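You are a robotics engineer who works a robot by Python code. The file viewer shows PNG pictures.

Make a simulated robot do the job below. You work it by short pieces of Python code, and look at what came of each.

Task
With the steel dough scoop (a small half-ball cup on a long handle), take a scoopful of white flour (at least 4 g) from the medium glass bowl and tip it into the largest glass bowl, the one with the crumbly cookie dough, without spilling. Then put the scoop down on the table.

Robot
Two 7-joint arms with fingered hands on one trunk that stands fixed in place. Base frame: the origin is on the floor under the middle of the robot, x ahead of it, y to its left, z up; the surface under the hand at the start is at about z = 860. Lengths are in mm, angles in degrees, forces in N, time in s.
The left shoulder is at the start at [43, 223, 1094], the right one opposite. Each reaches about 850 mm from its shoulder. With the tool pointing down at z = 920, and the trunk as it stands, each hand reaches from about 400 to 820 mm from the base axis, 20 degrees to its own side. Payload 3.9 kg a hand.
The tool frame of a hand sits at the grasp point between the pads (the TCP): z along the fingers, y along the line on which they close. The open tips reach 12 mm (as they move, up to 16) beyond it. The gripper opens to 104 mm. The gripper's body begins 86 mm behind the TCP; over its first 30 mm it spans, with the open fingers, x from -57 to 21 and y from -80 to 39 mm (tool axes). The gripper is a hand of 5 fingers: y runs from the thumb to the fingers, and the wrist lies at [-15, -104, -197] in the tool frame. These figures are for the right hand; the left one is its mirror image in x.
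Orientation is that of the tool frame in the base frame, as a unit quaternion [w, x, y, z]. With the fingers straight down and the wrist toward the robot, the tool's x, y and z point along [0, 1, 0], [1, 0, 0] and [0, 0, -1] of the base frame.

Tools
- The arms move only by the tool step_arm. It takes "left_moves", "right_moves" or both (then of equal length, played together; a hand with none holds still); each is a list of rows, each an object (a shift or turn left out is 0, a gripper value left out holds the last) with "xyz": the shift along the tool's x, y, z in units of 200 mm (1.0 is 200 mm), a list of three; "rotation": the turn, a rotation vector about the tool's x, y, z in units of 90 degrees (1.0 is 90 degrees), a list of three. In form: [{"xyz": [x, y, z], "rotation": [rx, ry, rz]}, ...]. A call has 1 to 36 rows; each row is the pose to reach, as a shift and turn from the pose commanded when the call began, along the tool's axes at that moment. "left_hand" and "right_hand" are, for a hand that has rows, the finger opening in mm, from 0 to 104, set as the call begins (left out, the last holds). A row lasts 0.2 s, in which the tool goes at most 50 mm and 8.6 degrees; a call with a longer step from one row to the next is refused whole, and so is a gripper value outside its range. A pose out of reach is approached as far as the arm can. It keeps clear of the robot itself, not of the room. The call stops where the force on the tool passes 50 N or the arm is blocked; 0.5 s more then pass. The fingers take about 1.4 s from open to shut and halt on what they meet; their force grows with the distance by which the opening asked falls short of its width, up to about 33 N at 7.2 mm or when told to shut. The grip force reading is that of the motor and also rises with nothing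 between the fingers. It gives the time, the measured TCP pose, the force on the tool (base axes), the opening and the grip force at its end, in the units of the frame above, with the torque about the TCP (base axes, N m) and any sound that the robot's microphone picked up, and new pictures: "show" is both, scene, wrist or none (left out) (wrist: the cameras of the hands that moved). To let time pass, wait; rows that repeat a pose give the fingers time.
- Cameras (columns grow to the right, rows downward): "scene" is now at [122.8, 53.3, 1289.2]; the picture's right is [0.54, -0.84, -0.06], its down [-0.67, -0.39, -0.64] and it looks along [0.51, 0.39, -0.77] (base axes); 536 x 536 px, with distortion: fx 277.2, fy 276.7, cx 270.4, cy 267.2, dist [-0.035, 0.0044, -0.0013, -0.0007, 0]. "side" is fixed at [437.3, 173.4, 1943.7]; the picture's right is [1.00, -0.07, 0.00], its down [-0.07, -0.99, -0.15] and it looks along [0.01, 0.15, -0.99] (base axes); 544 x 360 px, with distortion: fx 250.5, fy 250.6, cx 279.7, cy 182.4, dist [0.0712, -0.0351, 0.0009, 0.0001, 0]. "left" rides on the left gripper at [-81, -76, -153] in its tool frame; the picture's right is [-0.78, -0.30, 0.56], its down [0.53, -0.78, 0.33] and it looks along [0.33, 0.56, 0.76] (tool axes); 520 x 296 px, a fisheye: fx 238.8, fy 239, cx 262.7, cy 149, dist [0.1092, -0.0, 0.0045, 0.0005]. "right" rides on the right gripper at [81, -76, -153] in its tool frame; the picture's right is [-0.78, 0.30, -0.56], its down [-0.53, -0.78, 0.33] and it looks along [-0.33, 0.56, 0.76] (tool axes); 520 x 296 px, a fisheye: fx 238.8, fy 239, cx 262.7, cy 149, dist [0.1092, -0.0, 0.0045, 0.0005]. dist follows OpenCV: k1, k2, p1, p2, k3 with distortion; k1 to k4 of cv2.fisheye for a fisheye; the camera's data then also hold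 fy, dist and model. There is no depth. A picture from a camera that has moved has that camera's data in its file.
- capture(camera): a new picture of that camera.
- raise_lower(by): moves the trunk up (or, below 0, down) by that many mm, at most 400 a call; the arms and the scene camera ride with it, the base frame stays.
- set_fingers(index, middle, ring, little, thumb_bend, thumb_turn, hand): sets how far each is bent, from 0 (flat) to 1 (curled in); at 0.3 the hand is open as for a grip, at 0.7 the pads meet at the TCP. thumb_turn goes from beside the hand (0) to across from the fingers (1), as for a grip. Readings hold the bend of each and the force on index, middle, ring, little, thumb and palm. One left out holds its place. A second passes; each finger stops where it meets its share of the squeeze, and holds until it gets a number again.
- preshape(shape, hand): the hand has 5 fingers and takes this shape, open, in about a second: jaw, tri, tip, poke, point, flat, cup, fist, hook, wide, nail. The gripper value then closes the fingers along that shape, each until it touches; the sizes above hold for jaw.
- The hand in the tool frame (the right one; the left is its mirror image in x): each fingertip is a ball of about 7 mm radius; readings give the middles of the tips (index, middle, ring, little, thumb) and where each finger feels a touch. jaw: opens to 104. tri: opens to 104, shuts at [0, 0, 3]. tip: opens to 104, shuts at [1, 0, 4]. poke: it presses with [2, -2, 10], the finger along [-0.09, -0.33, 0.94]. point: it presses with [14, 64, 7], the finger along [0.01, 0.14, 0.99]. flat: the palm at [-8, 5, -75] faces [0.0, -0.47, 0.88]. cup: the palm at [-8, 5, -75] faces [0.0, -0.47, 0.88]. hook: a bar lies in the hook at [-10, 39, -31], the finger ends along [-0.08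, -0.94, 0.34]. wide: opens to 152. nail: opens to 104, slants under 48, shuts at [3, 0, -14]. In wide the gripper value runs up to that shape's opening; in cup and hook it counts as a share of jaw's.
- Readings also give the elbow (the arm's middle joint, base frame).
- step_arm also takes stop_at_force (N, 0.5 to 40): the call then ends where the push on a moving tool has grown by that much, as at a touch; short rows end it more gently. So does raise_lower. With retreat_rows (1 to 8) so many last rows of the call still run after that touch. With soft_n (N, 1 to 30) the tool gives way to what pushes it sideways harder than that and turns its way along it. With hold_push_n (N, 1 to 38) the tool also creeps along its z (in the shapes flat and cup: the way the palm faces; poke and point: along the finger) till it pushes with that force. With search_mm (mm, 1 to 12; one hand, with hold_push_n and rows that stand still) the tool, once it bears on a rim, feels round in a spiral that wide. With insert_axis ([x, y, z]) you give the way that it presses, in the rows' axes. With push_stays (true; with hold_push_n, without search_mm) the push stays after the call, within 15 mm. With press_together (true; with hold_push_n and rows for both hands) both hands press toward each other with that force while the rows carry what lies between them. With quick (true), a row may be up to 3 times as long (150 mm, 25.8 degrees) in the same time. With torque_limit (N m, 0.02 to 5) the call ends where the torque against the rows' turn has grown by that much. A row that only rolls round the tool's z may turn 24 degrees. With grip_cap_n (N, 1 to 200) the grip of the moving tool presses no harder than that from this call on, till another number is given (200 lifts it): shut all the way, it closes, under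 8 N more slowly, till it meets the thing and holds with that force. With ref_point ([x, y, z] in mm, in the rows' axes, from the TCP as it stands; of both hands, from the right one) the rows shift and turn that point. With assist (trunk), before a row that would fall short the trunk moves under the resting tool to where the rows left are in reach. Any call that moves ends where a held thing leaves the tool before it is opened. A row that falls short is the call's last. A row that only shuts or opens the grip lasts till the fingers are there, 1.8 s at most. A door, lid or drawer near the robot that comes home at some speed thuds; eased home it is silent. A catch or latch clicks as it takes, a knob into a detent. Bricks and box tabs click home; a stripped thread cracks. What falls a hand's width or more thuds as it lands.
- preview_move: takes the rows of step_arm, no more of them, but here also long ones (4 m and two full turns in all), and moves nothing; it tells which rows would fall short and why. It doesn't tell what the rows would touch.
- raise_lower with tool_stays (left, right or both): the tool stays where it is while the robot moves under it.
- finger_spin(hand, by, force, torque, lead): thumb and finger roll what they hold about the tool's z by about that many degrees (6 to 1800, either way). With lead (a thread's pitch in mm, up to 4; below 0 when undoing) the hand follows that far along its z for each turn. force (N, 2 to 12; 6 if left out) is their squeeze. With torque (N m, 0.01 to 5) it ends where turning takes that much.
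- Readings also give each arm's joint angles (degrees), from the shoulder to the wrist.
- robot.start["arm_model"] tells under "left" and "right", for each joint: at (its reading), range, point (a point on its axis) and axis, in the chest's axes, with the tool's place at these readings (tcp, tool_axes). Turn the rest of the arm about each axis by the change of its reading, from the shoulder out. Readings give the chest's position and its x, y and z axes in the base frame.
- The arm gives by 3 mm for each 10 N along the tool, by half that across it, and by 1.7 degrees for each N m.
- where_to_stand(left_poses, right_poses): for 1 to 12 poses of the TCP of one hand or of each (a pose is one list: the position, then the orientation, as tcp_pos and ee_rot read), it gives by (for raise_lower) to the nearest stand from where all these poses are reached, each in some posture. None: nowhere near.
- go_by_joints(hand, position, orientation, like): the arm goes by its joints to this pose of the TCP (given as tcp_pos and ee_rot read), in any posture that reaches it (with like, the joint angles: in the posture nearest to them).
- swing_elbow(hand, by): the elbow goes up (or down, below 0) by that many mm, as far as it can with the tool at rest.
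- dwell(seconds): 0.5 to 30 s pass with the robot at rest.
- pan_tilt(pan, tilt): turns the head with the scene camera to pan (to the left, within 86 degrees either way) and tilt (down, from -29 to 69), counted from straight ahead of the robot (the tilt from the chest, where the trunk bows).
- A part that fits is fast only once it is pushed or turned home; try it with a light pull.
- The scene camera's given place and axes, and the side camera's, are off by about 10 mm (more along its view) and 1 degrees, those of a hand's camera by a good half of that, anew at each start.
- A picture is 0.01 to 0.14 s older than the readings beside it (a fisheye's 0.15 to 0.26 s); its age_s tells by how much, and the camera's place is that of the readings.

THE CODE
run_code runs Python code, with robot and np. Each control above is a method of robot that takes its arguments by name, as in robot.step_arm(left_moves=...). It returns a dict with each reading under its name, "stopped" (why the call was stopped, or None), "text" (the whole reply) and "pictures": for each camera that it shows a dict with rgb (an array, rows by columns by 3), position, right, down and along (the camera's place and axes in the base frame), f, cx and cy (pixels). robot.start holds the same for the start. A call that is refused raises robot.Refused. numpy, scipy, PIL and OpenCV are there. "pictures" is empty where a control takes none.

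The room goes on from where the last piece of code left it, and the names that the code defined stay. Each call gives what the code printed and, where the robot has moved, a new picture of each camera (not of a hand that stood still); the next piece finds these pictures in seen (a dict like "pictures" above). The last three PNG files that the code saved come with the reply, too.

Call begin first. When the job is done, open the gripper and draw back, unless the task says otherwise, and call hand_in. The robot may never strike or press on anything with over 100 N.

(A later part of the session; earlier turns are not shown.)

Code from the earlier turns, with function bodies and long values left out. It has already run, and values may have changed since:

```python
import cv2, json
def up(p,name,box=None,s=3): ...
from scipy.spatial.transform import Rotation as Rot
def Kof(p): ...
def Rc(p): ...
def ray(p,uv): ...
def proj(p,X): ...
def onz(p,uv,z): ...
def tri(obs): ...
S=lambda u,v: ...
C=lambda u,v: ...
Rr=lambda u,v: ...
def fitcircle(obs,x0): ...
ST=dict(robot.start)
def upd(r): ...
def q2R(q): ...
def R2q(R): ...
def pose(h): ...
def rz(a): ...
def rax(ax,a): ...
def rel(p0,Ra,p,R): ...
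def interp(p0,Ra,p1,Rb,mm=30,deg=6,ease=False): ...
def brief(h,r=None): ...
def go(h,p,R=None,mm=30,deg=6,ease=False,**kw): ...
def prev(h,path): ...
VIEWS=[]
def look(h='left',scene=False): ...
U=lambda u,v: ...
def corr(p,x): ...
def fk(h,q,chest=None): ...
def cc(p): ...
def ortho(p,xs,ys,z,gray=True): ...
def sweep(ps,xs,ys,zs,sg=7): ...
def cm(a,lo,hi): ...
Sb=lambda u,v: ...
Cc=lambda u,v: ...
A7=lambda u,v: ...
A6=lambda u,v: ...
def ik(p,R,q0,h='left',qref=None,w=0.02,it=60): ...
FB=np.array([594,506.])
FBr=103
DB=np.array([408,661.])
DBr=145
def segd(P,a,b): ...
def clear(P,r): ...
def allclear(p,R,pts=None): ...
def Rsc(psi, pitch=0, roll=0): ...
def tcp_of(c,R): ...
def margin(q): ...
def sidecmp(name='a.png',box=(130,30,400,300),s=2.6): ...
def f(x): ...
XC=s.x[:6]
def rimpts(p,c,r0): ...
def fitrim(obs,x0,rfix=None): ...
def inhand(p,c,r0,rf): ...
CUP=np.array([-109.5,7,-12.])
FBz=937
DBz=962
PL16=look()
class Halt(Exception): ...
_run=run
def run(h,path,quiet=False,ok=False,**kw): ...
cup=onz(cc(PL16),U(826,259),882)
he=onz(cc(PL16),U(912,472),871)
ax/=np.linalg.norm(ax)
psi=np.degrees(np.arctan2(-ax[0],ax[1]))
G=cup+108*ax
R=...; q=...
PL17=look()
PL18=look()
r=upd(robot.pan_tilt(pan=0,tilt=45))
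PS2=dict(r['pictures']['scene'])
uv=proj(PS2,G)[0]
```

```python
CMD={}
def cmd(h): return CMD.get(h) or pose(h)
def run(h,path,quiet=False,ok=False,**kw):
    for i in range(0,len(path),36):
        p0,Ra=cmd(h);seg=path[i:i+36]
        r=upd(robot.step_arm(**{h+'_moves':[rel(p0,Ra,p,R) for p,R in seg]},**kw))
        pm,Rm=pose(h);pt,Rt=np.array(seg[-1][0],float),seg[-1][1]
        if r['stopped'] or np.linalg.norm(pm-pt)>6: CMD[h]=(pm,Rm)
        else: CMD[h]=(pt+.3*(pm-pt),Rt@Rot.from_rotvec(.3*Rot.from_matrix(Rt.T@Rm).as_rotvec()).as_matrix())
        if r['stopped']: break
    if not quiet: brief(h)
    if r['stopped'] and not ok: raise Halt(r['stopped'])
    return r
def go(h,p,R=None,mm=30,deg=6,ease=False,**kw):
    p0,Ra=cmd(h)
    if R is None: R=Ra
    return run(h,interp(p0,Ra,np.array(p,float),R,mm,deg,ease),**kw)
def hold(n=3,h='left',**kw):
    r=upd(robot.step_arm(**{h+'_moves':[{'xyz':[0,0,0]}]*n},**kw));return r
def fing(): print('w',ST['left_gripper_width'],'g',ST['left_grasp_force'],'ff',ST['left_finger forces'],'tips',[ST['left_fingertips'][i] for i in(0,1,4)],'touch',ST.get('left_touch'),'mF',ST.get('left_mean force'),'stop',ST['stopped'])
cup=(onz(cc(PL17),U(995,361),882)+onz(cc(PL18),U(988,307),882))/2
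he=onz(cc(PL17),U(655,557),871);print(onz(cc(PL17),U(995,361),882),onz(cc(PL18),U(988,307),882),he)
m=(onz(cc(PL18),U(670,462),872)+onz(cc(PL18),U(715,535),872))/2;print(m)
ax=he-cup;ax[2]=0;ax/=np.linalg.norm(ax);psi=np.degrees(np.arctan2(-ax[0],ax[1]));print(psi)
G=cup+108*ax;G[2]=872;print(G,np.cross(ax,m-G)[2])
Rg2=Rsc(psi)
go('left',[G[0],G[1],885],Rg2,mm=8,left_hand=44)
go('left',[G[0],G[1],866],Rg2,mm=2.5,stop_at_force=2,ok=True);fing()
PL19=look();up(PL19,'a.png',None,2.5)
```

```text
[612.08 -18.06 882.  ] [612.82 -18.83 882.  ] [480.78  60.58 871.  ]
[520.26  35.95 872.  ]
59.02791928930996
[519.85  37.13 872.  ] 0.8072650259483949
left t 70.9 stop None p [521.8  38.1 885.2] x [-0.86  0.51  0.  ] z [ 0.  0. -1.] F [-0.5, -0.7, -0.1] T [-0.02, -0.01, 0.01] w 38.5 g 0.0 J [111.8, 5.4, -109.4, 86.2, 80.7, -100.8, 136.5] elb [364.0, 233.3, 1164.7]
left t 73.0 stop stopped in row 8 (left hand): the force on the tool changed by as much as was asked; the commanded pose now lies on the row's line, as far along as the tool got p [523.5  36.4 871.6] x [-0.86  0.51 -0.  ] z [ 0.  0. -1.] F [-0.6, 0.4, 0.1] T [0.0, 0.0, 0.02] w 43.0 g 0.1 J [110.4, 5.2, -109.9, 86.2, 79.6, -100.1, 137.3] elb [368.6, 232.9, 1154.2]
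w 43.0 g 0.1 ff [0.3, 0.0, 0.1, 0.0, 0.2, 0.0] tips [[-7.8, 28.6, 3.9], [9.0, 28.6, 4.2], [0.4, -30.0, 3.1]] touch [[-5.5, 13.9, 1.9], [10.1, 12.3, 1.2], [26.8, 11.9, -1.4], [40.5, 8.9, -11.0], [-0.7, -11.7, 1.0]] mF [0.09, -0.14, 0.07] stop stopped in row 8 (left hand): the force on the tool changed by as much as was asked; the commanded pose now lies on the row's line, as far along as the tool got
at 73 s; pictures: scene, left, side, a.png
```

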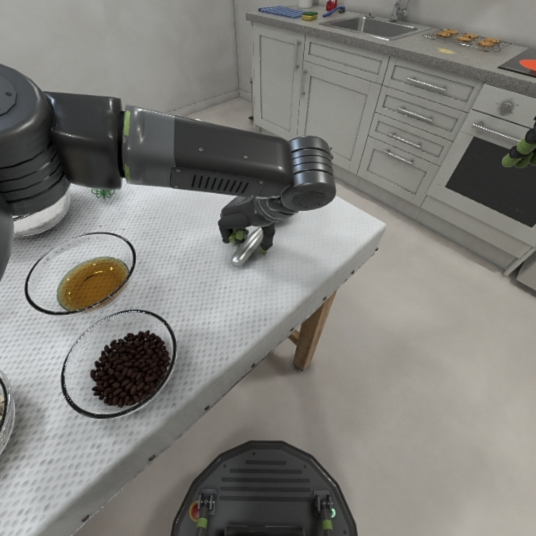

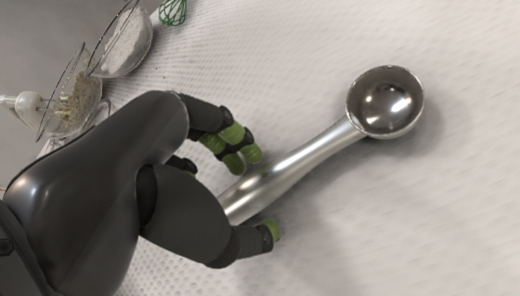

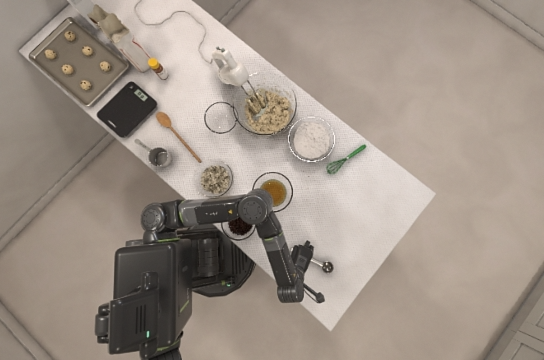

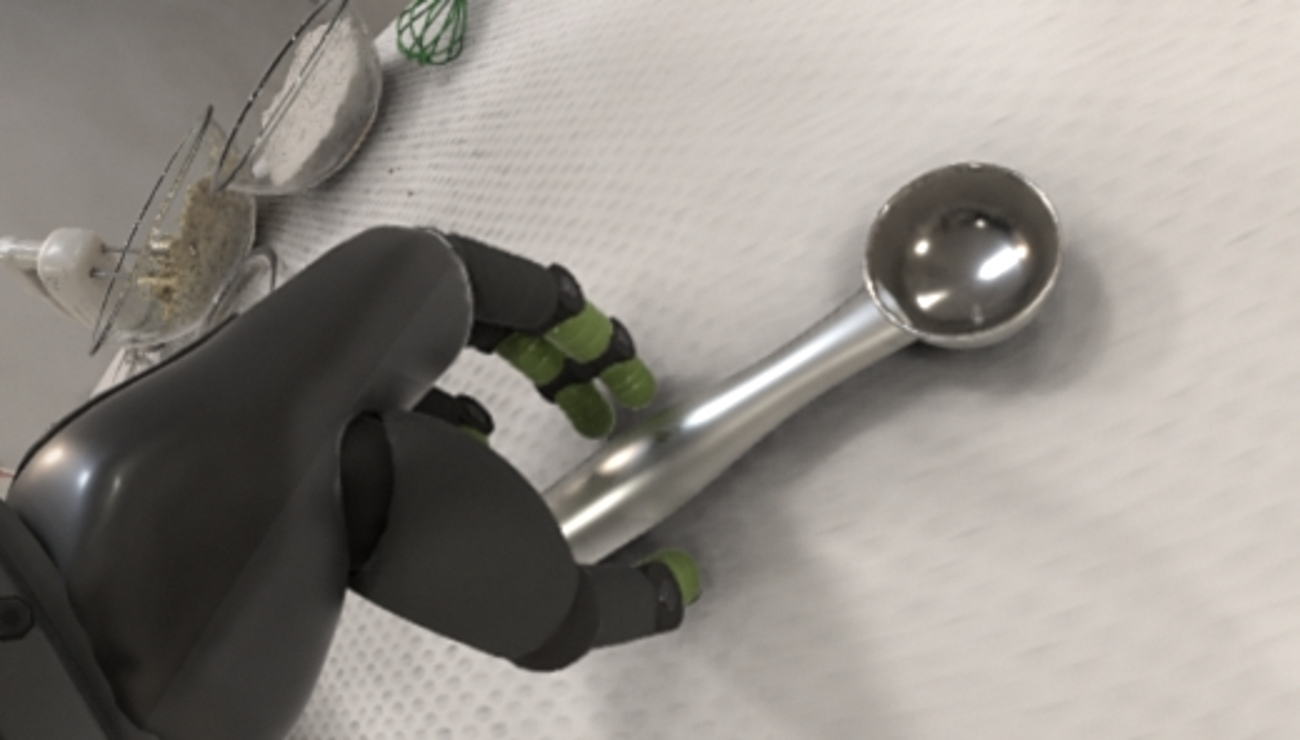

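```python
def upd(r):
    for k in('left_touch','left_mean force'): ST.pop(k,None)
    for k,v in r.items():
        if k!='pictures': ST[k]=v
    return r
def ih(p=None,c=(385,100),show=True):
    p=p or look()
    g=cv2.GaussianBlur(p['rgb'].astype(np.float32).mean(2),(0,0),1)
    for _ in range(3):
        pts=np.array(rimpts(p,c,36),np.float32);c=cv2.fitEllipse(pts)[0]
    o=inhand(p,c,36,22)[0]
    if show: print('px',np.round(c,1),'cup',o[0],'n',o[1],o[2])
    return p,o
r=upd(robot.step_arm(left_moves=[{'xyz':[0,0,-1.2/200]},{'xyz':[4/200,-1/200,-1.2/200]},{'xyz':[4/200,-1/200,-1/200]}]));brief('left');CMD['left']=pose('left')
ih()
hold(8,left_hand=0,grip_cap_n=8);fing()
ih()
upd(robot.dwell(seconds=3));fing()
p,o=ih();up(p,'a.png',None,2.5)
```

```text
left t 74.3 stop None p [517.5  38.  873.4] x [-0.86  0.51 -0.  ] z [ 0.  0. -1.] F [0.4, -0.2, -0.7] T [0.02, 0.01, -0.02] w 43.5 g 0.1 J [110.6, 5.6, -109.7, 87.3, 79.8, -100.5, 137.9] elb [369.1, 235.0, 1153.4]
px [389.9  95.1] cup [-109.22    0.93   -8.7 ] n [ 0.02 -0.06 -1.  ] 0.12
w 19.4 g 8.3 ff [3.5, 2.7, 0.0, 0.1, 6.6, 0.0] tips [[-8.3, 13.4, 4.5], [9.2, 16.1, 2.5], [-0.3, -19.5, 3.5]] touch [[-8.1, 10.8, 1.2], [9.4, 10.6, 1.1], None, None, [0.0, -13.7, 0.8]] mF [-0.08, 0.05, 0.05] stop None
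px [395.4  99. ] cup [-110.09   -4.97   -9.37] n [-0.05 -0.38 -0.93] 0.25
w 19.9 g 8.6 ff [3.6, 2.7, 0.1, 0.0, 6.6, 0.1] tips [[-8.3, 13.4, 4.5], [9.2, 16.1, 2.5], [-0.3, -18.8, 1.5]] touch [[-8.3, 10.0, 1.8], [9.0, 10.6, 1.9], None, None, [-0.1, -13.7, 0.7]] mF [-0.2, 0.03, -0.04] stop None
px [395.3  98.9] cup [-110.2    -4.82   -9.39] n [-0.05 -0.39 -0.92] 0.29
at 81 s; pictures: scene, left, side, a.png
```

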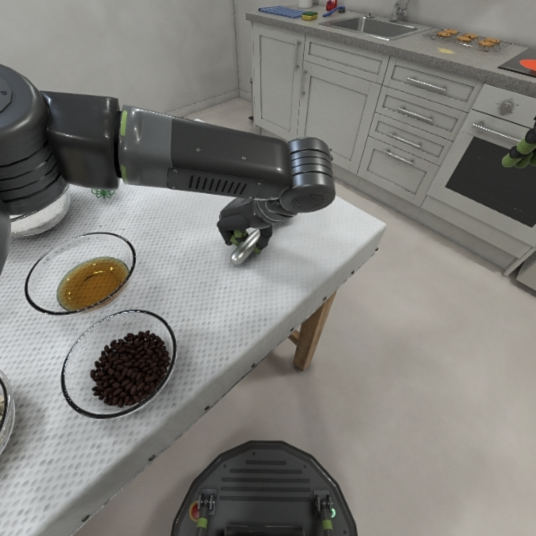

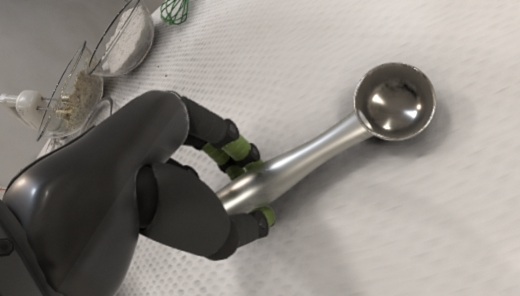

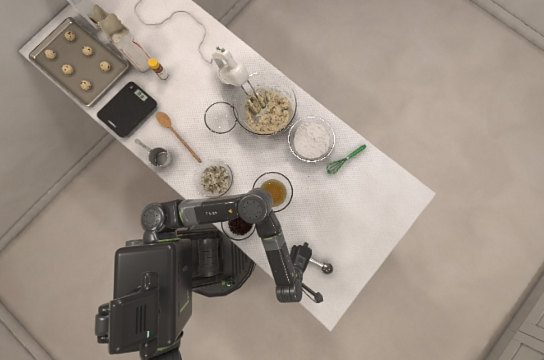

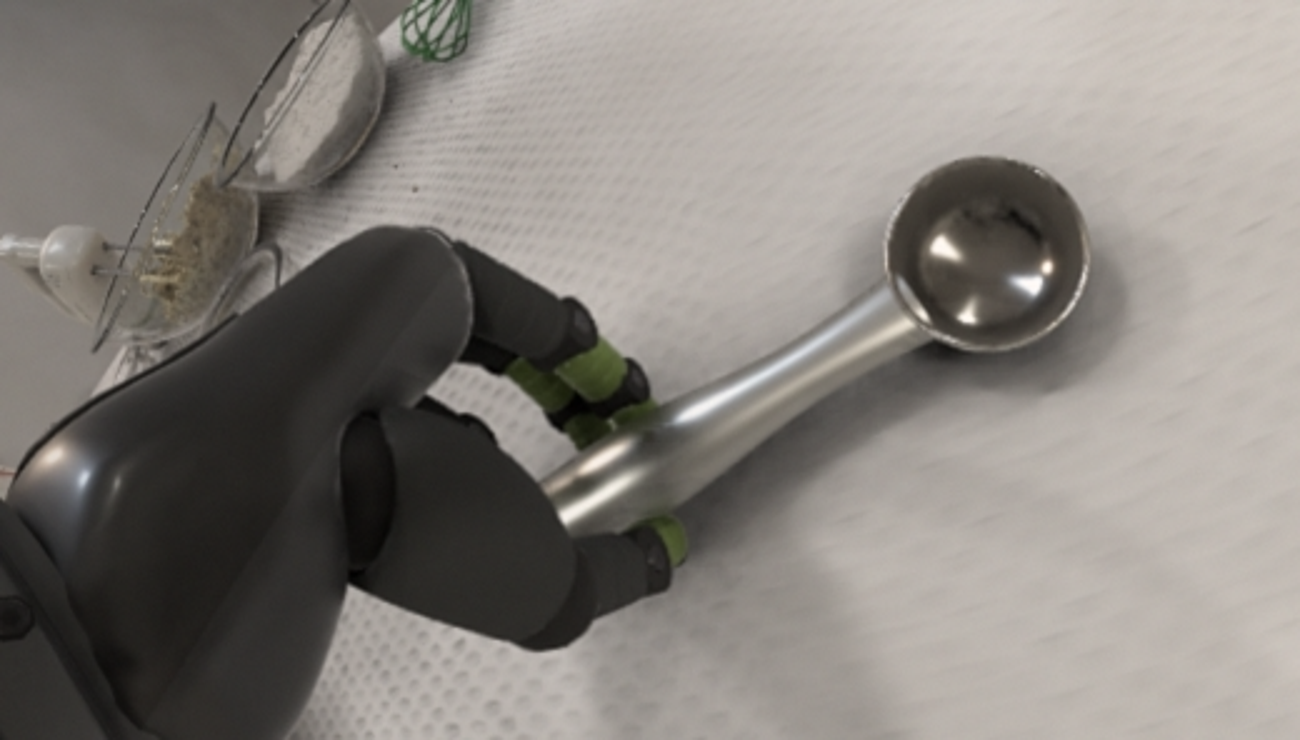

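```python
hold(6,left_hand=44);upd(robot.dwell(seconds=2));ih()
r=upd(robot.step_arm(left_moves=[{'xyz':[0,2/200,0]},{'xyz':[0,4.5/200,0]},{'xyz':[0,4.5/200,0]}]));brief('left');CMD['left']=pose('left')
p,o=ih();up(p,'a.png',None,2.5)
```

```text
px [394.3  99.4] cup [-109.86   -4.28   -8.85] n [-0.01 -0.4  -0.91] 0.21
left t 87.0 stop None p [520.2  43.1 872.5] x [-0.86  0.51 -0.  ] z [ 0.  0. -1.] F [-0.3, 0.4, -0.6] T [0.0, -0.02, 0.0] w 43.6 g 0.1 J [110.5, 6.1, -109.9, 87.3, 79.4, -100.2, 137.4] elb [365.6, 237.8, 1154.4]
px [396.1 103.6] cup [-110.08  -10.14  -10.03] n [-0.06 -0.42 -0.9 ] 0.28
at 88 s; pictures: scene, left, side, a.png
```

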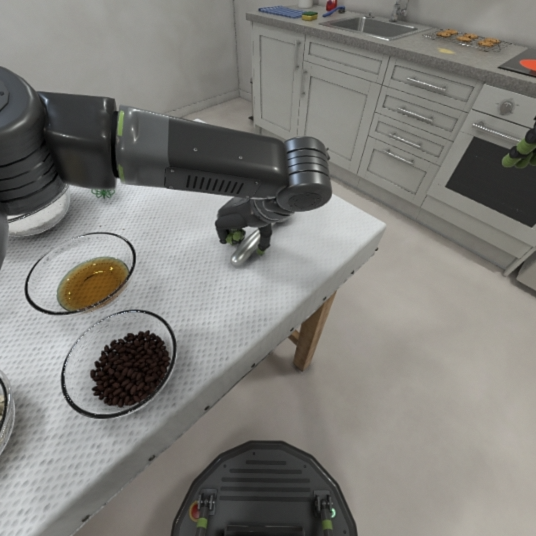

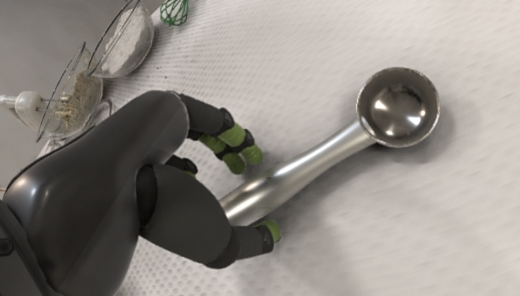

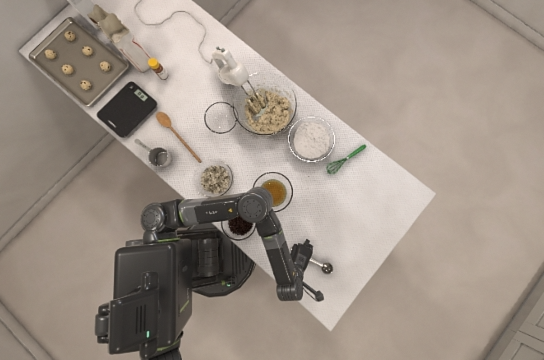

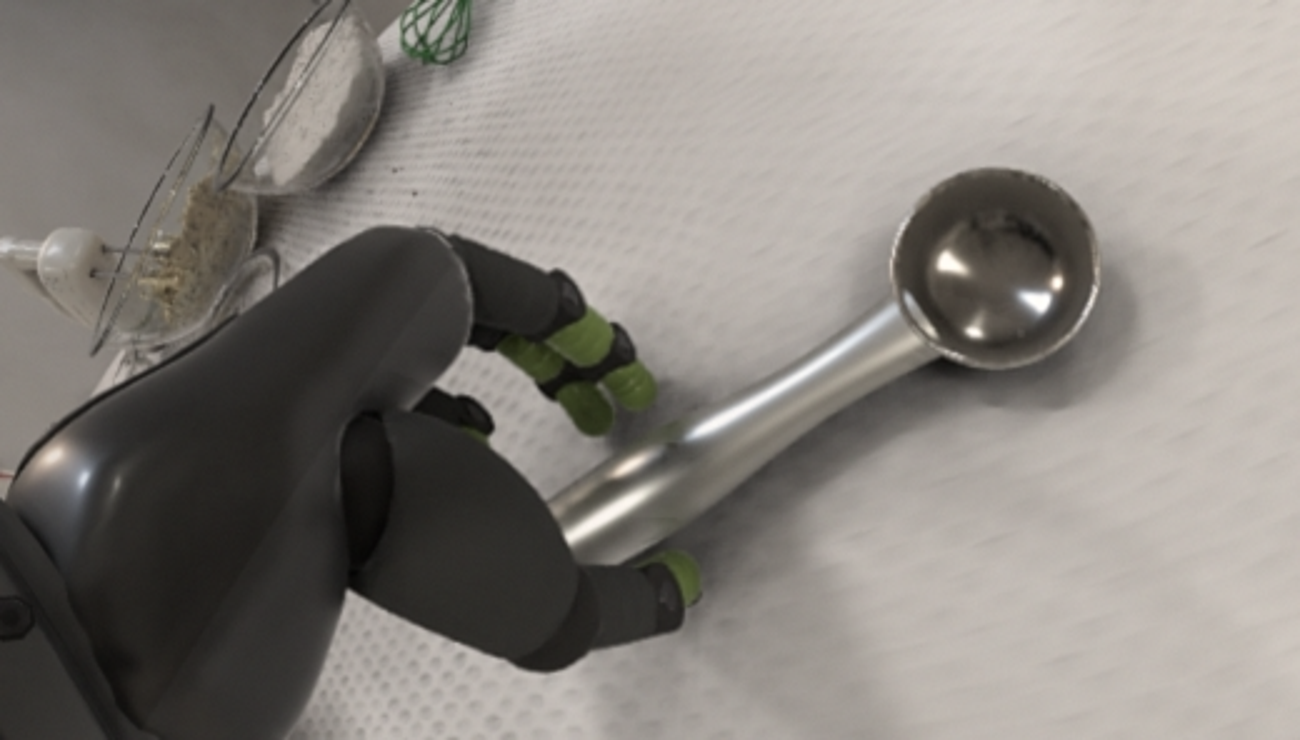

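```python
hold(8,left_hand=0,grip_cap_n=8);fing()
ih()
upd(robot.dwell(seconds=2));fing()
p,o=ih();up(p,'a.png',None,2.5)
```

```text
w 20.2 g 8.2 ff [4.1, 3.6, 0.0, 0.1, 8.7, 0.0] tips [[-8.9, 16.6, 4.4], [9.6, 15.8, 3.4], [-0.7, -21.0, 3.3]] touch [[-7.9, 10.8, 1.9], [9.2, 11.3, 3.4], None, None, [-1.2, -16.4, 3.0]] mF [0.12, -0.18, 0.48] stop None
px [393.1  99.8] cup [-108.26   -6.43   -8.64] n [ 0.34 -0.79 -0.52] 0.15
w 20.2 g 7.6 ff [4.1, 3.6, 0.0, 0.0, 8.6, 0.0] tips [[-8.9, 16.6, 4.4], [9.6, 15.8, 3.4], [-0.7, -21.0, 3.3]] touch [[-7.3, 11.3, 1.6], [9.2, 11.1, 3.4], None, None, [-1.4, -16.1, 2.7]] mF [0.08, -0.35, 0.62] stop None
px [393.1  99.8] cup [-108.32   -6.38   -8.55] n [ 0.34 -0.79 -0.52] 0.15
at 93 s; pictures: scene, left, side, a.png
```

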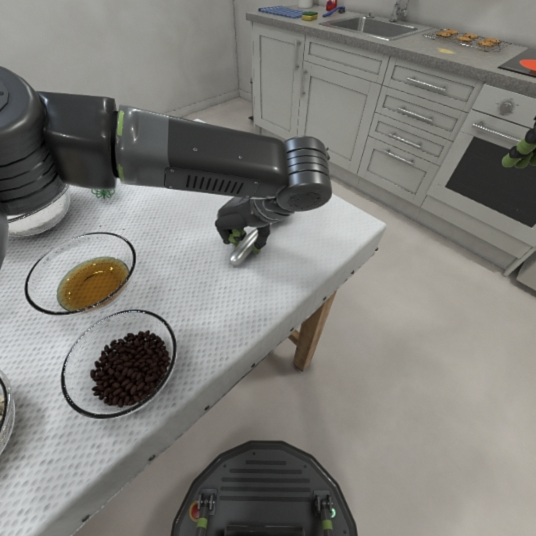

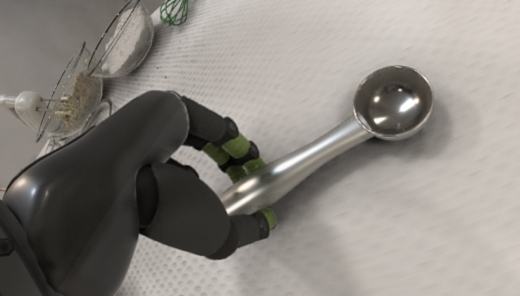

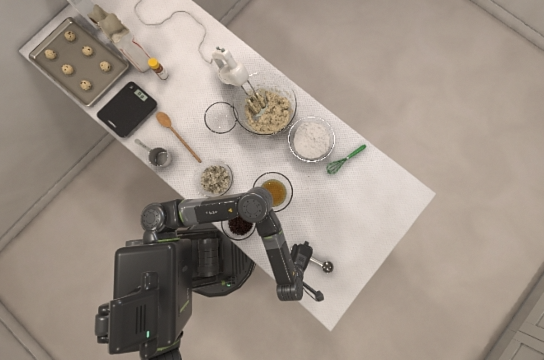

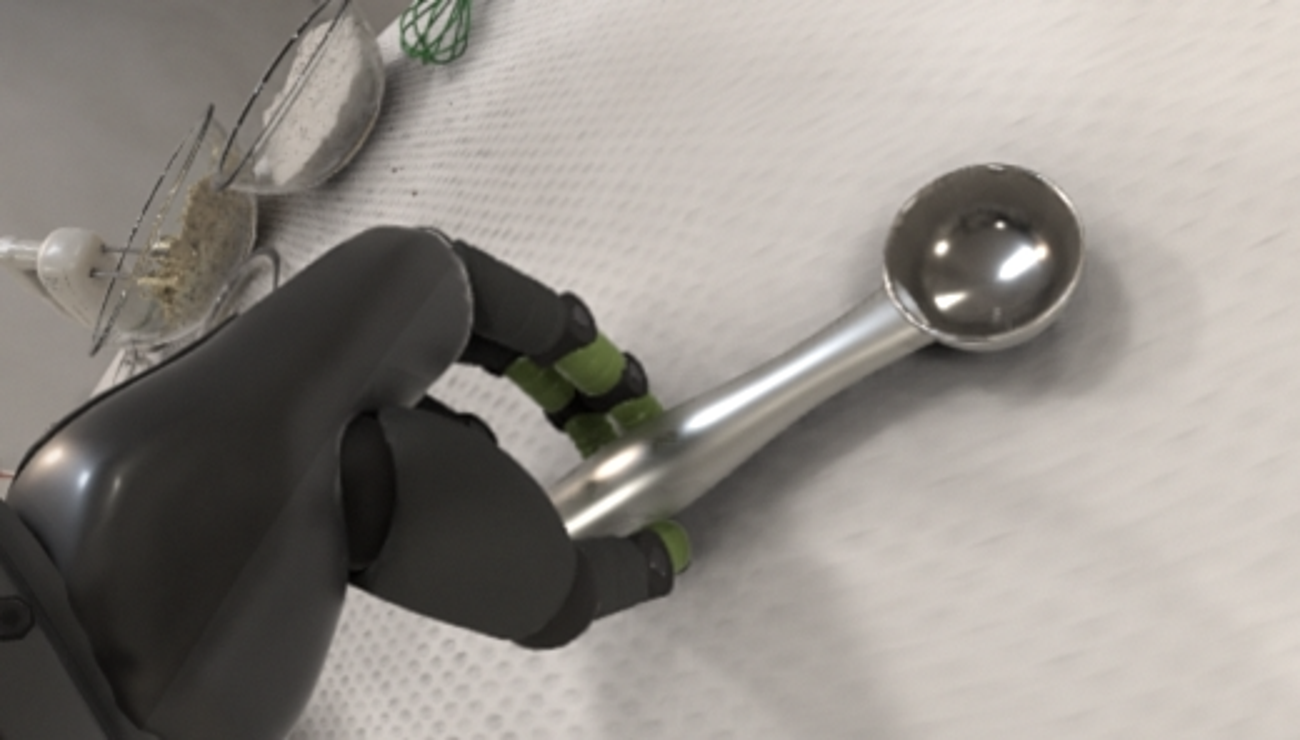

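```python
def ih(p=None,c=(390,100),show=True):
    p=p or look()
    for _ in range(3):
        pts=np.array(rimpts(p,c,36),np.float32);c=cv2.fitEllipse(pts)[0]
    q=dict(cc(p));t,R=p['tcp'];F=np.diag([1,-1,-1.])
    q['position']=np.array([-81.2,-76.5,-153.2])+XC[:3];q['position']=F@q['position']
    for k in('right','down','along'): q[k]=F@R.T@q[k]
    pts=rimpts(p,c,36);best=None
    for n0 in((0,0),(-.1,-.3),(-.1,.3),(-.2,0)):
        x,e=fitrim([(q,pts)],[-110,0,10,22,*n0],22);n=np.array([x[4],x[5],1]);n/=np.linalg.norm(n)
        o=(F@x[:3],F@n,e)
        if best is None or abs(o[1][0])<abs(best[1][0]): best=o
    if show: print('px',np.round(c,1),'cup',best[0],'n',best[1],best[2])
    return p,best
ih(p)
p0,R=cmd('left');GP=(p0.copy(),R.copy())
go('left',p0+[0,0,10],mm=3);fing();ih()
for i in range(3):
    upd(robot.dwell(seconds=4));fing();p,o=ih()
up(p,'a.png',None,2.5)
```

```text
px [393.1  99.8] cup [-108.16   -3.39   -9.74] n [ 0.03 -0.04 -1.  ] 0.16
left t 93.7 stop None p [520.1  45.  882.2] x [-0.86  0.51  0.  ] z [ 0.  0. -1.] F [0.2, 0.7, -0.7] T [0.01, 0.02, 0.02] w 20.1 g 8.1 J [111.3, 6.6, -109.2, 87.7, 80.0, -101.0, 136.9] elb [364.5, 242.0, 1157.6]
w 20.1 g 8.1 ff [4.1, 3.4, 0.1, 0.1, 7.4, 0.0] tips [[-8.9, 16.6, 4.4], [9.6, 15.8, 3.4], [-0.7, -21.0, 3.3]] touch [[-8.9, 10.9, 2.8], [9.2, 10.2, 2.1], None, None, [-0.3, -15.4, 2.6]] mF None stop None
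px [395.4 107.6] cup [-108.83   -3.7    -1.13] n [-0.07 -0.04 -1.  ] 0.16
w 10.6 g 7.8 ff [4.9, 1.4, 0.2, 0.0, 5.6, 0.0] tips [[-8.0, 8.4, 3.1], [8.0, 8.0, 3.4], [-0.5, -12.4, 1.9]] touch [[-9.3, 13.4, -11.3], [8.3, 10.3, -5.5], None, None, [-1.6, -11.1, -8.7]] mF [-0.07, -0.02, -0.8] stop None
px [391.8  98.6] cup [-108.65   -4.06  -14.38] n [ 0.06  0.1  -0.99] 1.81
w 11.0 g 7.6 ff [3.8, 2.7, 0.2, 0.1, 5.0, 0.0] tips [[-9.3, 8.7, 3.7], [9.0, 6.7, 1.7], [-0.5, -12.4, 1.9]] touch [[-10.6, 13.0, -10.9], [9.3, 9.8, -4.7], None, None, [-0.9, -11.3, -9.0]] mF [0.09, -0.05, -0.61] stop None
px [393.7 100.2] cup [-106.74   -6.08  -16.14] n [-0.02  0.1  -0.99] 1.48
w 10.0 g 8.6 ff [4.8, 1.9, 0.2, 0.2, 5.6, 0.0] tips [[-8.7, 8.4, 3.8], [9.0, 6.7, 1.7], [-0.5, -12.4, 1.9]] touch [[-10.0, 12.4, -10.3], [8.9, 9.5, -6.8], None, None, [0.1, -12.0, -9.8]] mF [-0.13, 0.0, -0.81] stop None
px [393.1  98.9] cup [-106.61   -8.52  -22.34] n [-0.03  0.22 -0.97] 2.07
at 108 s; pictures: scene, left, side, a.png
```

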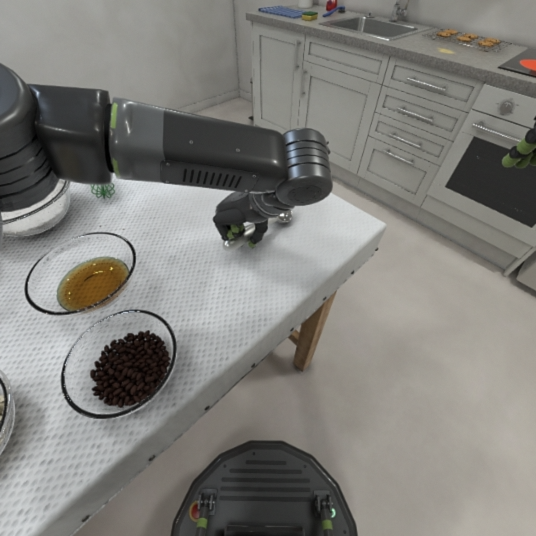

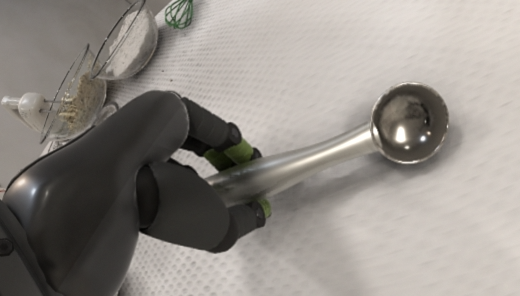

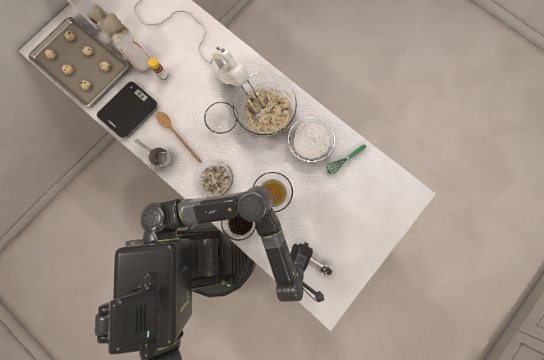

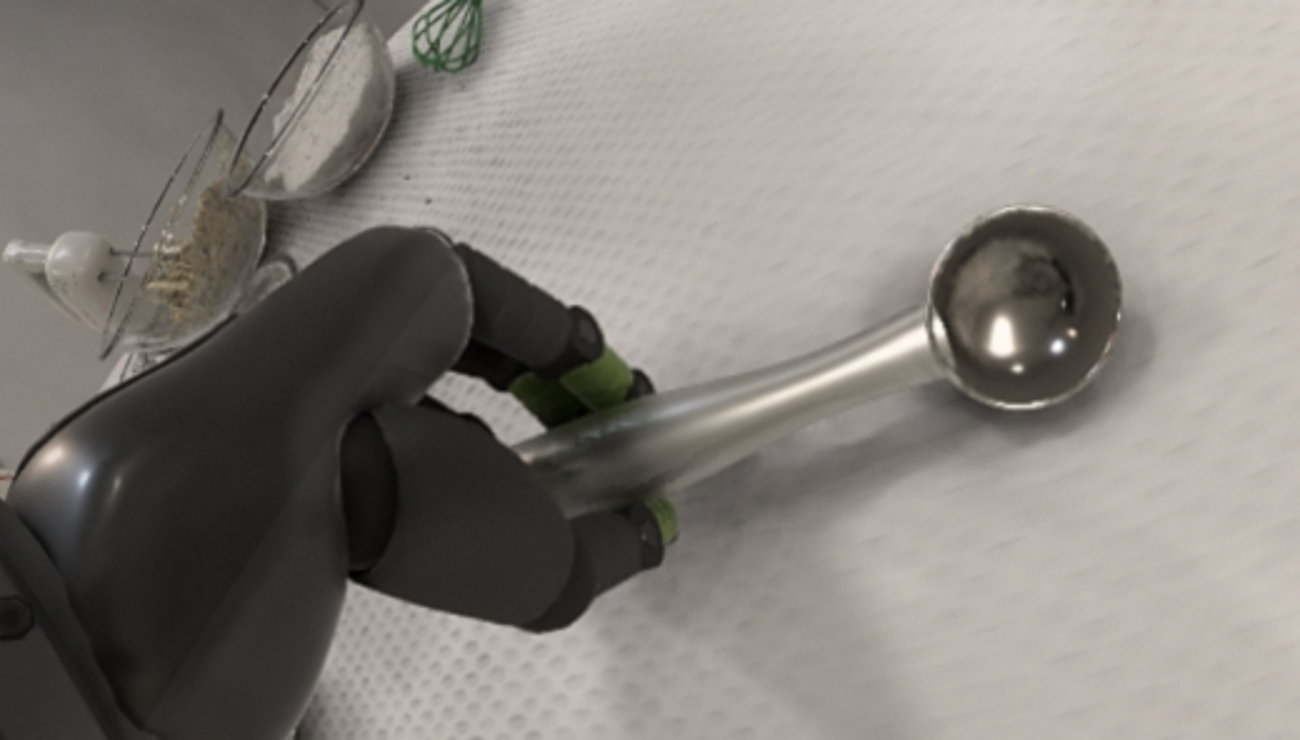

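```python
def findcup(p):
    g=cv2.GaussianBlur(p['rgb'].astype(np.float32).mean(2),(0,0),1)
    k=np.zeros((101,101),np.float32);yy,xx=np.mgrid[-50:51,-50:51];rr=np.hypot(xx,yy)
    k[(rr>24)&(rr<35)]=-1/((rr>24)&(rr<35)).sum();k[(rr>40)&(rr<48)]=1/((rr>40)&(rr<48)).sum()
    sc=cv2.filter2D(g,-1,k);sc[:,:320]=-999;sc[220:]=-999
    v,u=np.unravel_index(sc.argmax(),sc.shape);return(u,v)
_ih=ih
def ih(p=None,show=True):
    p=p or look();return _ih(p,findcup(p),show)
for v in VIEWS[-4:]:
    _,o=ih(v);print('   base',v['tcp'][0]+v['tcp'][1]@o[0])
def toolray(p,uv):
    o,d=ray(cc(p),uv);t,R=p['tcp'];return np.array([-81.2,-76.5,-153.2])+XC[:3],R.T@d
for uv in(U(640,450),U(780,400),U(900,355)):
    o,d=toolray(VIEWS[-1],uv);print([ (o+d*(y-o[1])/d[1]).round(1) for y in(0,-5)])
r=upd(robot.dwell(seconds=10));fing();print(ST['left_bend'],ST['left_torque'],[k for k in r if 'mean' in k])
r=robot.capture(camera='scene');PS2=r['pictures']['scene'];uv=proj(PS2,G)[0]
up(PS2,'a.png',(int(uv[0])-50,int(uv[1])-60,int(uv[0])+70,int(uv[1])+30),10)
p,o=ih();up(p,'b.png',(170,90,330,240),7)
```

```text
px [395.4 107.6] cup [-108.85   -3.72   -1.09] n [-0.07 -0.05 -1.  ] 0.16
   base [611.64 -14.01 883.16]
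px [410.4 122.4] cup [-107.71  -18.38   -4.72] n [ 0.38 -0.01 -0.92] 0.33
   base [603.23 -26.02 887.03]
px [409.7 121.1] cup [-108.05  -17.37   -4.51] n [ 0.36 -0.05 -0.93] 0.32
   base [604.05 -25.33 886.62]
px [410.5 121.6] cup [-108.28  -18.15   -3.96] n [ 0.4  -0.03 -0.92] 0.33
   base [604.08 -25.87 886.18]
[array([-10.3,   0. , -10.4]), array([-14.9,  -5. , -19. ])]
[array([-46.4,   0. ,   7.5]), array([-48.5,  -5. ,  -2.3])]
[array([-80. ,   0. ,  23.9]), array([-79.8,  -5. ,  13. ])]
w 9.2 g 7.9 ff [5.6, 1.9, 0.2, 0.0, 6.4, 0.0] tips [[-8.7, 8.4, 3.8], [9.0, 6.7, 1.7], [-0.4, -13.2, 2.5]] touch [[-8.4, 12.7, -11.2], [8.5, 7.8, -6.7], None, None, [-0.7, -11.7, -8.9]] mF [0.08, 0.03, -0.61] stop None
[0.69, 0.71, 1.0, 1.0, 0.65, 1.0] [-0.02, 0.02, 0.01] ['left_mean force', 'right_mean force']
px [410.5 121.8] cup [-108.13  -17.98   -4.11] n [ 0.4  -0.01 -0.92] 0.35
at 118 s; pictures: scene, side, a.png, b.png
```

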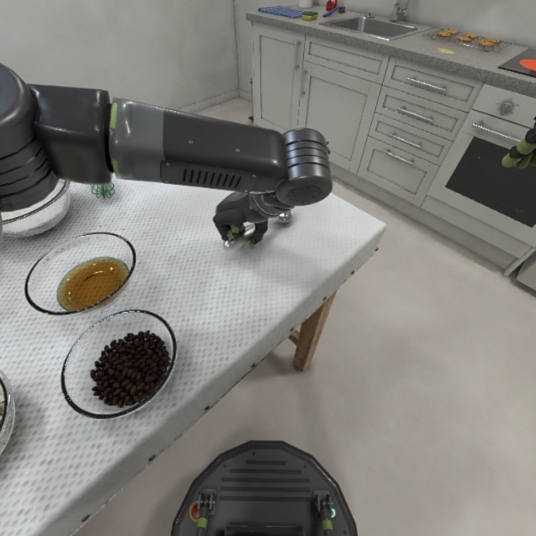

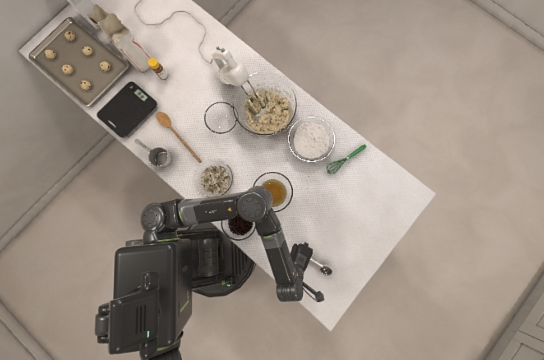

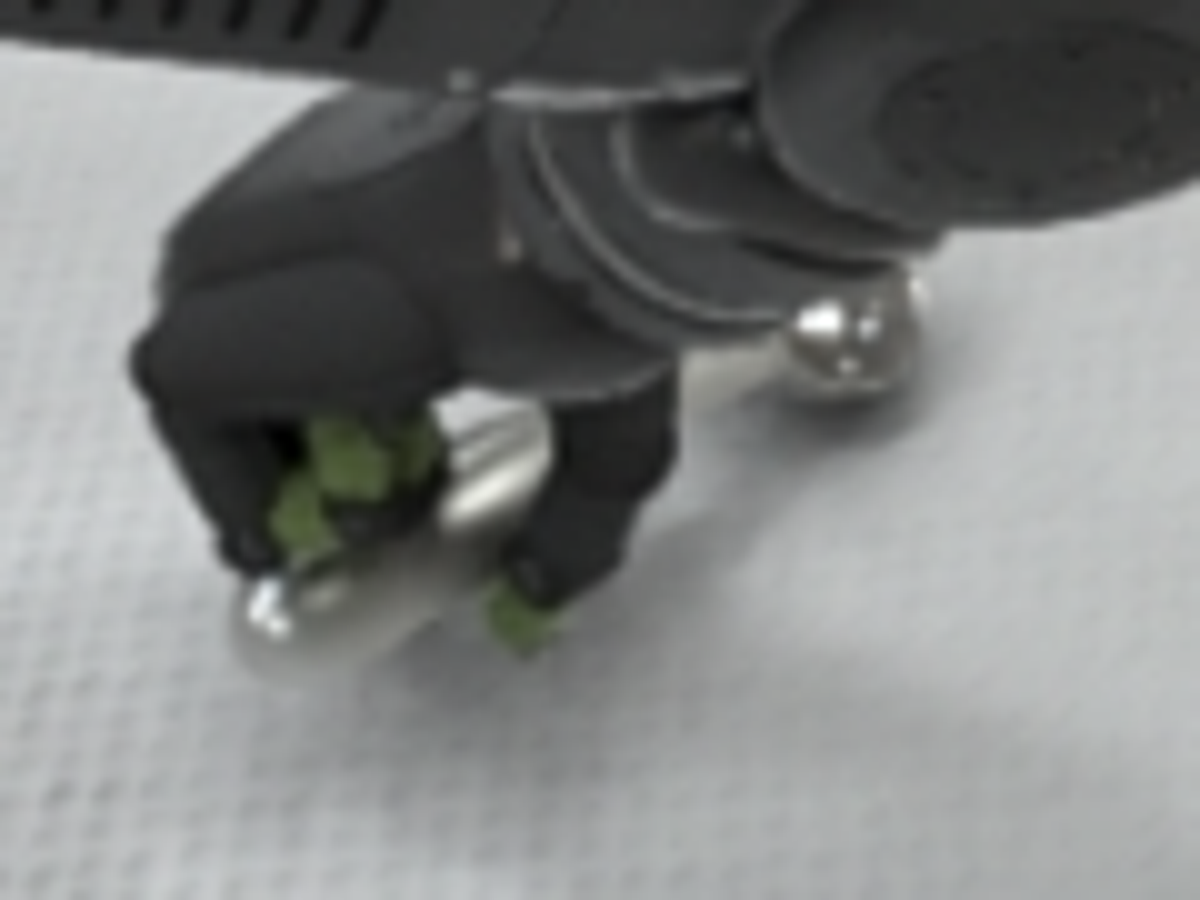

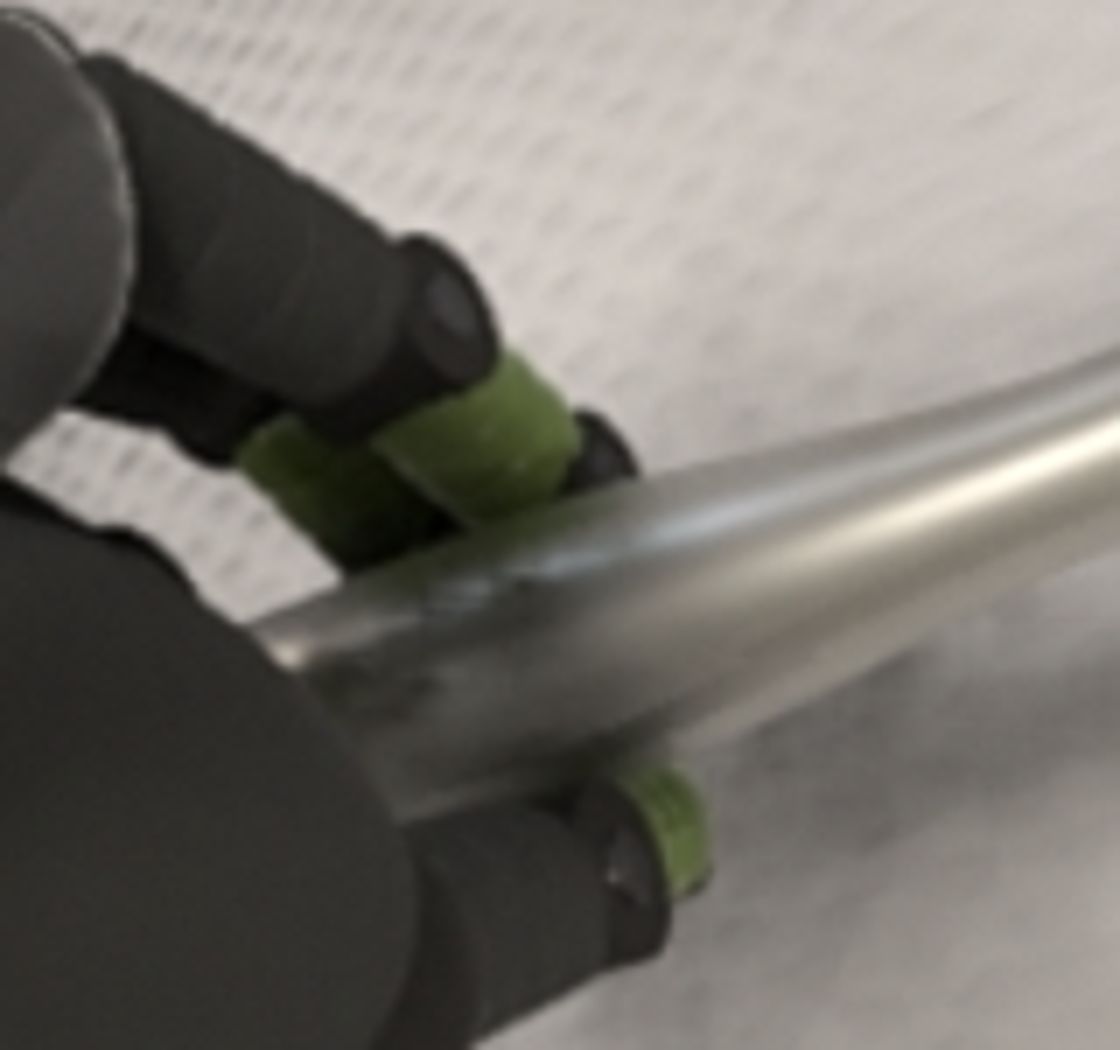

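```python
def ih(p=None,show=True,c=None):
    p=p or look();c=c or findcup(p)
    for _ in range(3):
        pts=np.array(rimpts(p,c,37),np.float32);c=cv2.fitEllipse(pts)[0]
    q=dict(cc(p));t,R=p['tcp'];F=np.diag([1,-1,-1.])
    q['position']=F@(np.array([-81.2,-76.5,-153.2])+XC[:3])
    for k in('right','down','along'): q[k]=F@R.T@q[k]
    pts=rimpts(p,c,37);sol=[]
    for n0 in((0,0),(-.3,-.3),(-.3,.3),(-.2,1.),(.5,.5),(.5,1.5),(-.4,.6)):
        x,e=fitrim([(q,pts)],[-110,0,10,22,*n0],22);n=np.array([x[4],x[5],1]);n/=np.linalg.norm(n)
        o=(F@x[:3],F@n,e)
        if all(np.linalg.norm(o[1]-s_[1])>.05 for s_ in sol): sol.append(o)
    sol.sort(key=lambda o:abs(o[1][0]+.05))
    if show: print('px',np.round(c,1),' | '.join(f'cup {o[0].round(1)} n {o[1].round(2)} {o[2]}' for o in sol))
    return p,sol[0]
ih(VIEWS[-1])
p0,R=cmd('left')
go('left',p0+[0,0,15],mm=3);fing();ih()
for i in range(2):
    upd(robot.dwell(seconds=4));fing();p,o=ih()
up(p,'b.png',None,2.5)
r=robot.capture(camera='scene');PS2=r['pictures']['scene'];uv=proj(PS2,G)[0]
up(PS2,'a.png',(int(uv[0])-50,int(uv[1])-60,int(uv[0])+70,int(uv[1])+30),10)
```

```text
px [410.5 121.8] cup [-108.1  -18.    -4.1] n [ 0.4  -0.01 -0.92] 0.35
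left t 119.6 stop None p [520.1  42.9 898.1] x [-0.86  0.51  0.  ] z [ 0.  0. -1.] F [0.4, 0.0, -0.6] T [0.05, 0.04, -0.02] w 9.1 g 8.1 J [112.6, 6.6, -107.9, 87.4, 80.9, -102.3, 135.9] elb [365.1, 241.8, 1169.3]
w 9.1 g 8.1 ff [5.7, 2.2, 0.1, 0.1, 6.5, 0.0] tips [[-8.7, 8.4, 3.8], [9.0, 6.7, 1.7], [-0.4, -13.2, 2.5]] touch [[-8.7, 10.9, -10.7], [9.2, 7.9, -4.9], None, None, [-0.4, -12.1, -8.8]] mF None stop None
px [409.7 122.2] cup [-108.6  -17.6   -1.8] n [ 0.36 -0.06 -0.93] 0.27
w 9.6 g 7.8 ff [5.3, 1.9, 0.0, 0.1, 6.4, 0.0] tips [[-8.7, 7.9, 2.5], [9.0, 6.7, 1.7], [0.0, -13.0, 3.3]] touch [[-10.2, 11.5, -10.1], [9.0, 7.2, -5.2], None, None, [-0.7, -13.3, -9.6]] mF [0.01, -0.06, -1.21] stop None
px [412.  125.1] cup [-107.9  -20.5   -4.5] n [ 0.31  0.01 -0.95] 0.24
w 8.6 g 7.9 ff [5.6, 1.8, 0.2, 0.1, 6.9, 0.0] tips [[-8.5, 9.0, 4.4], [9.0, 6.7, 1.7], [-0.9, -12.9, 3.9]] touch [[-10.0, 11.7, -10.6], [8.7, 7.8, -4.9], None, None, [-1.4, -12.3, -7.9]] mF [-0.07, 0.06, -1.09] stop None
px [409.9 120.9] cup [-108.6  -17.4   -3.5] n [ 0.38  0.01 -0.93] 0.41
at 129 s; pictures: scene, left, side, b.png, a.png
```

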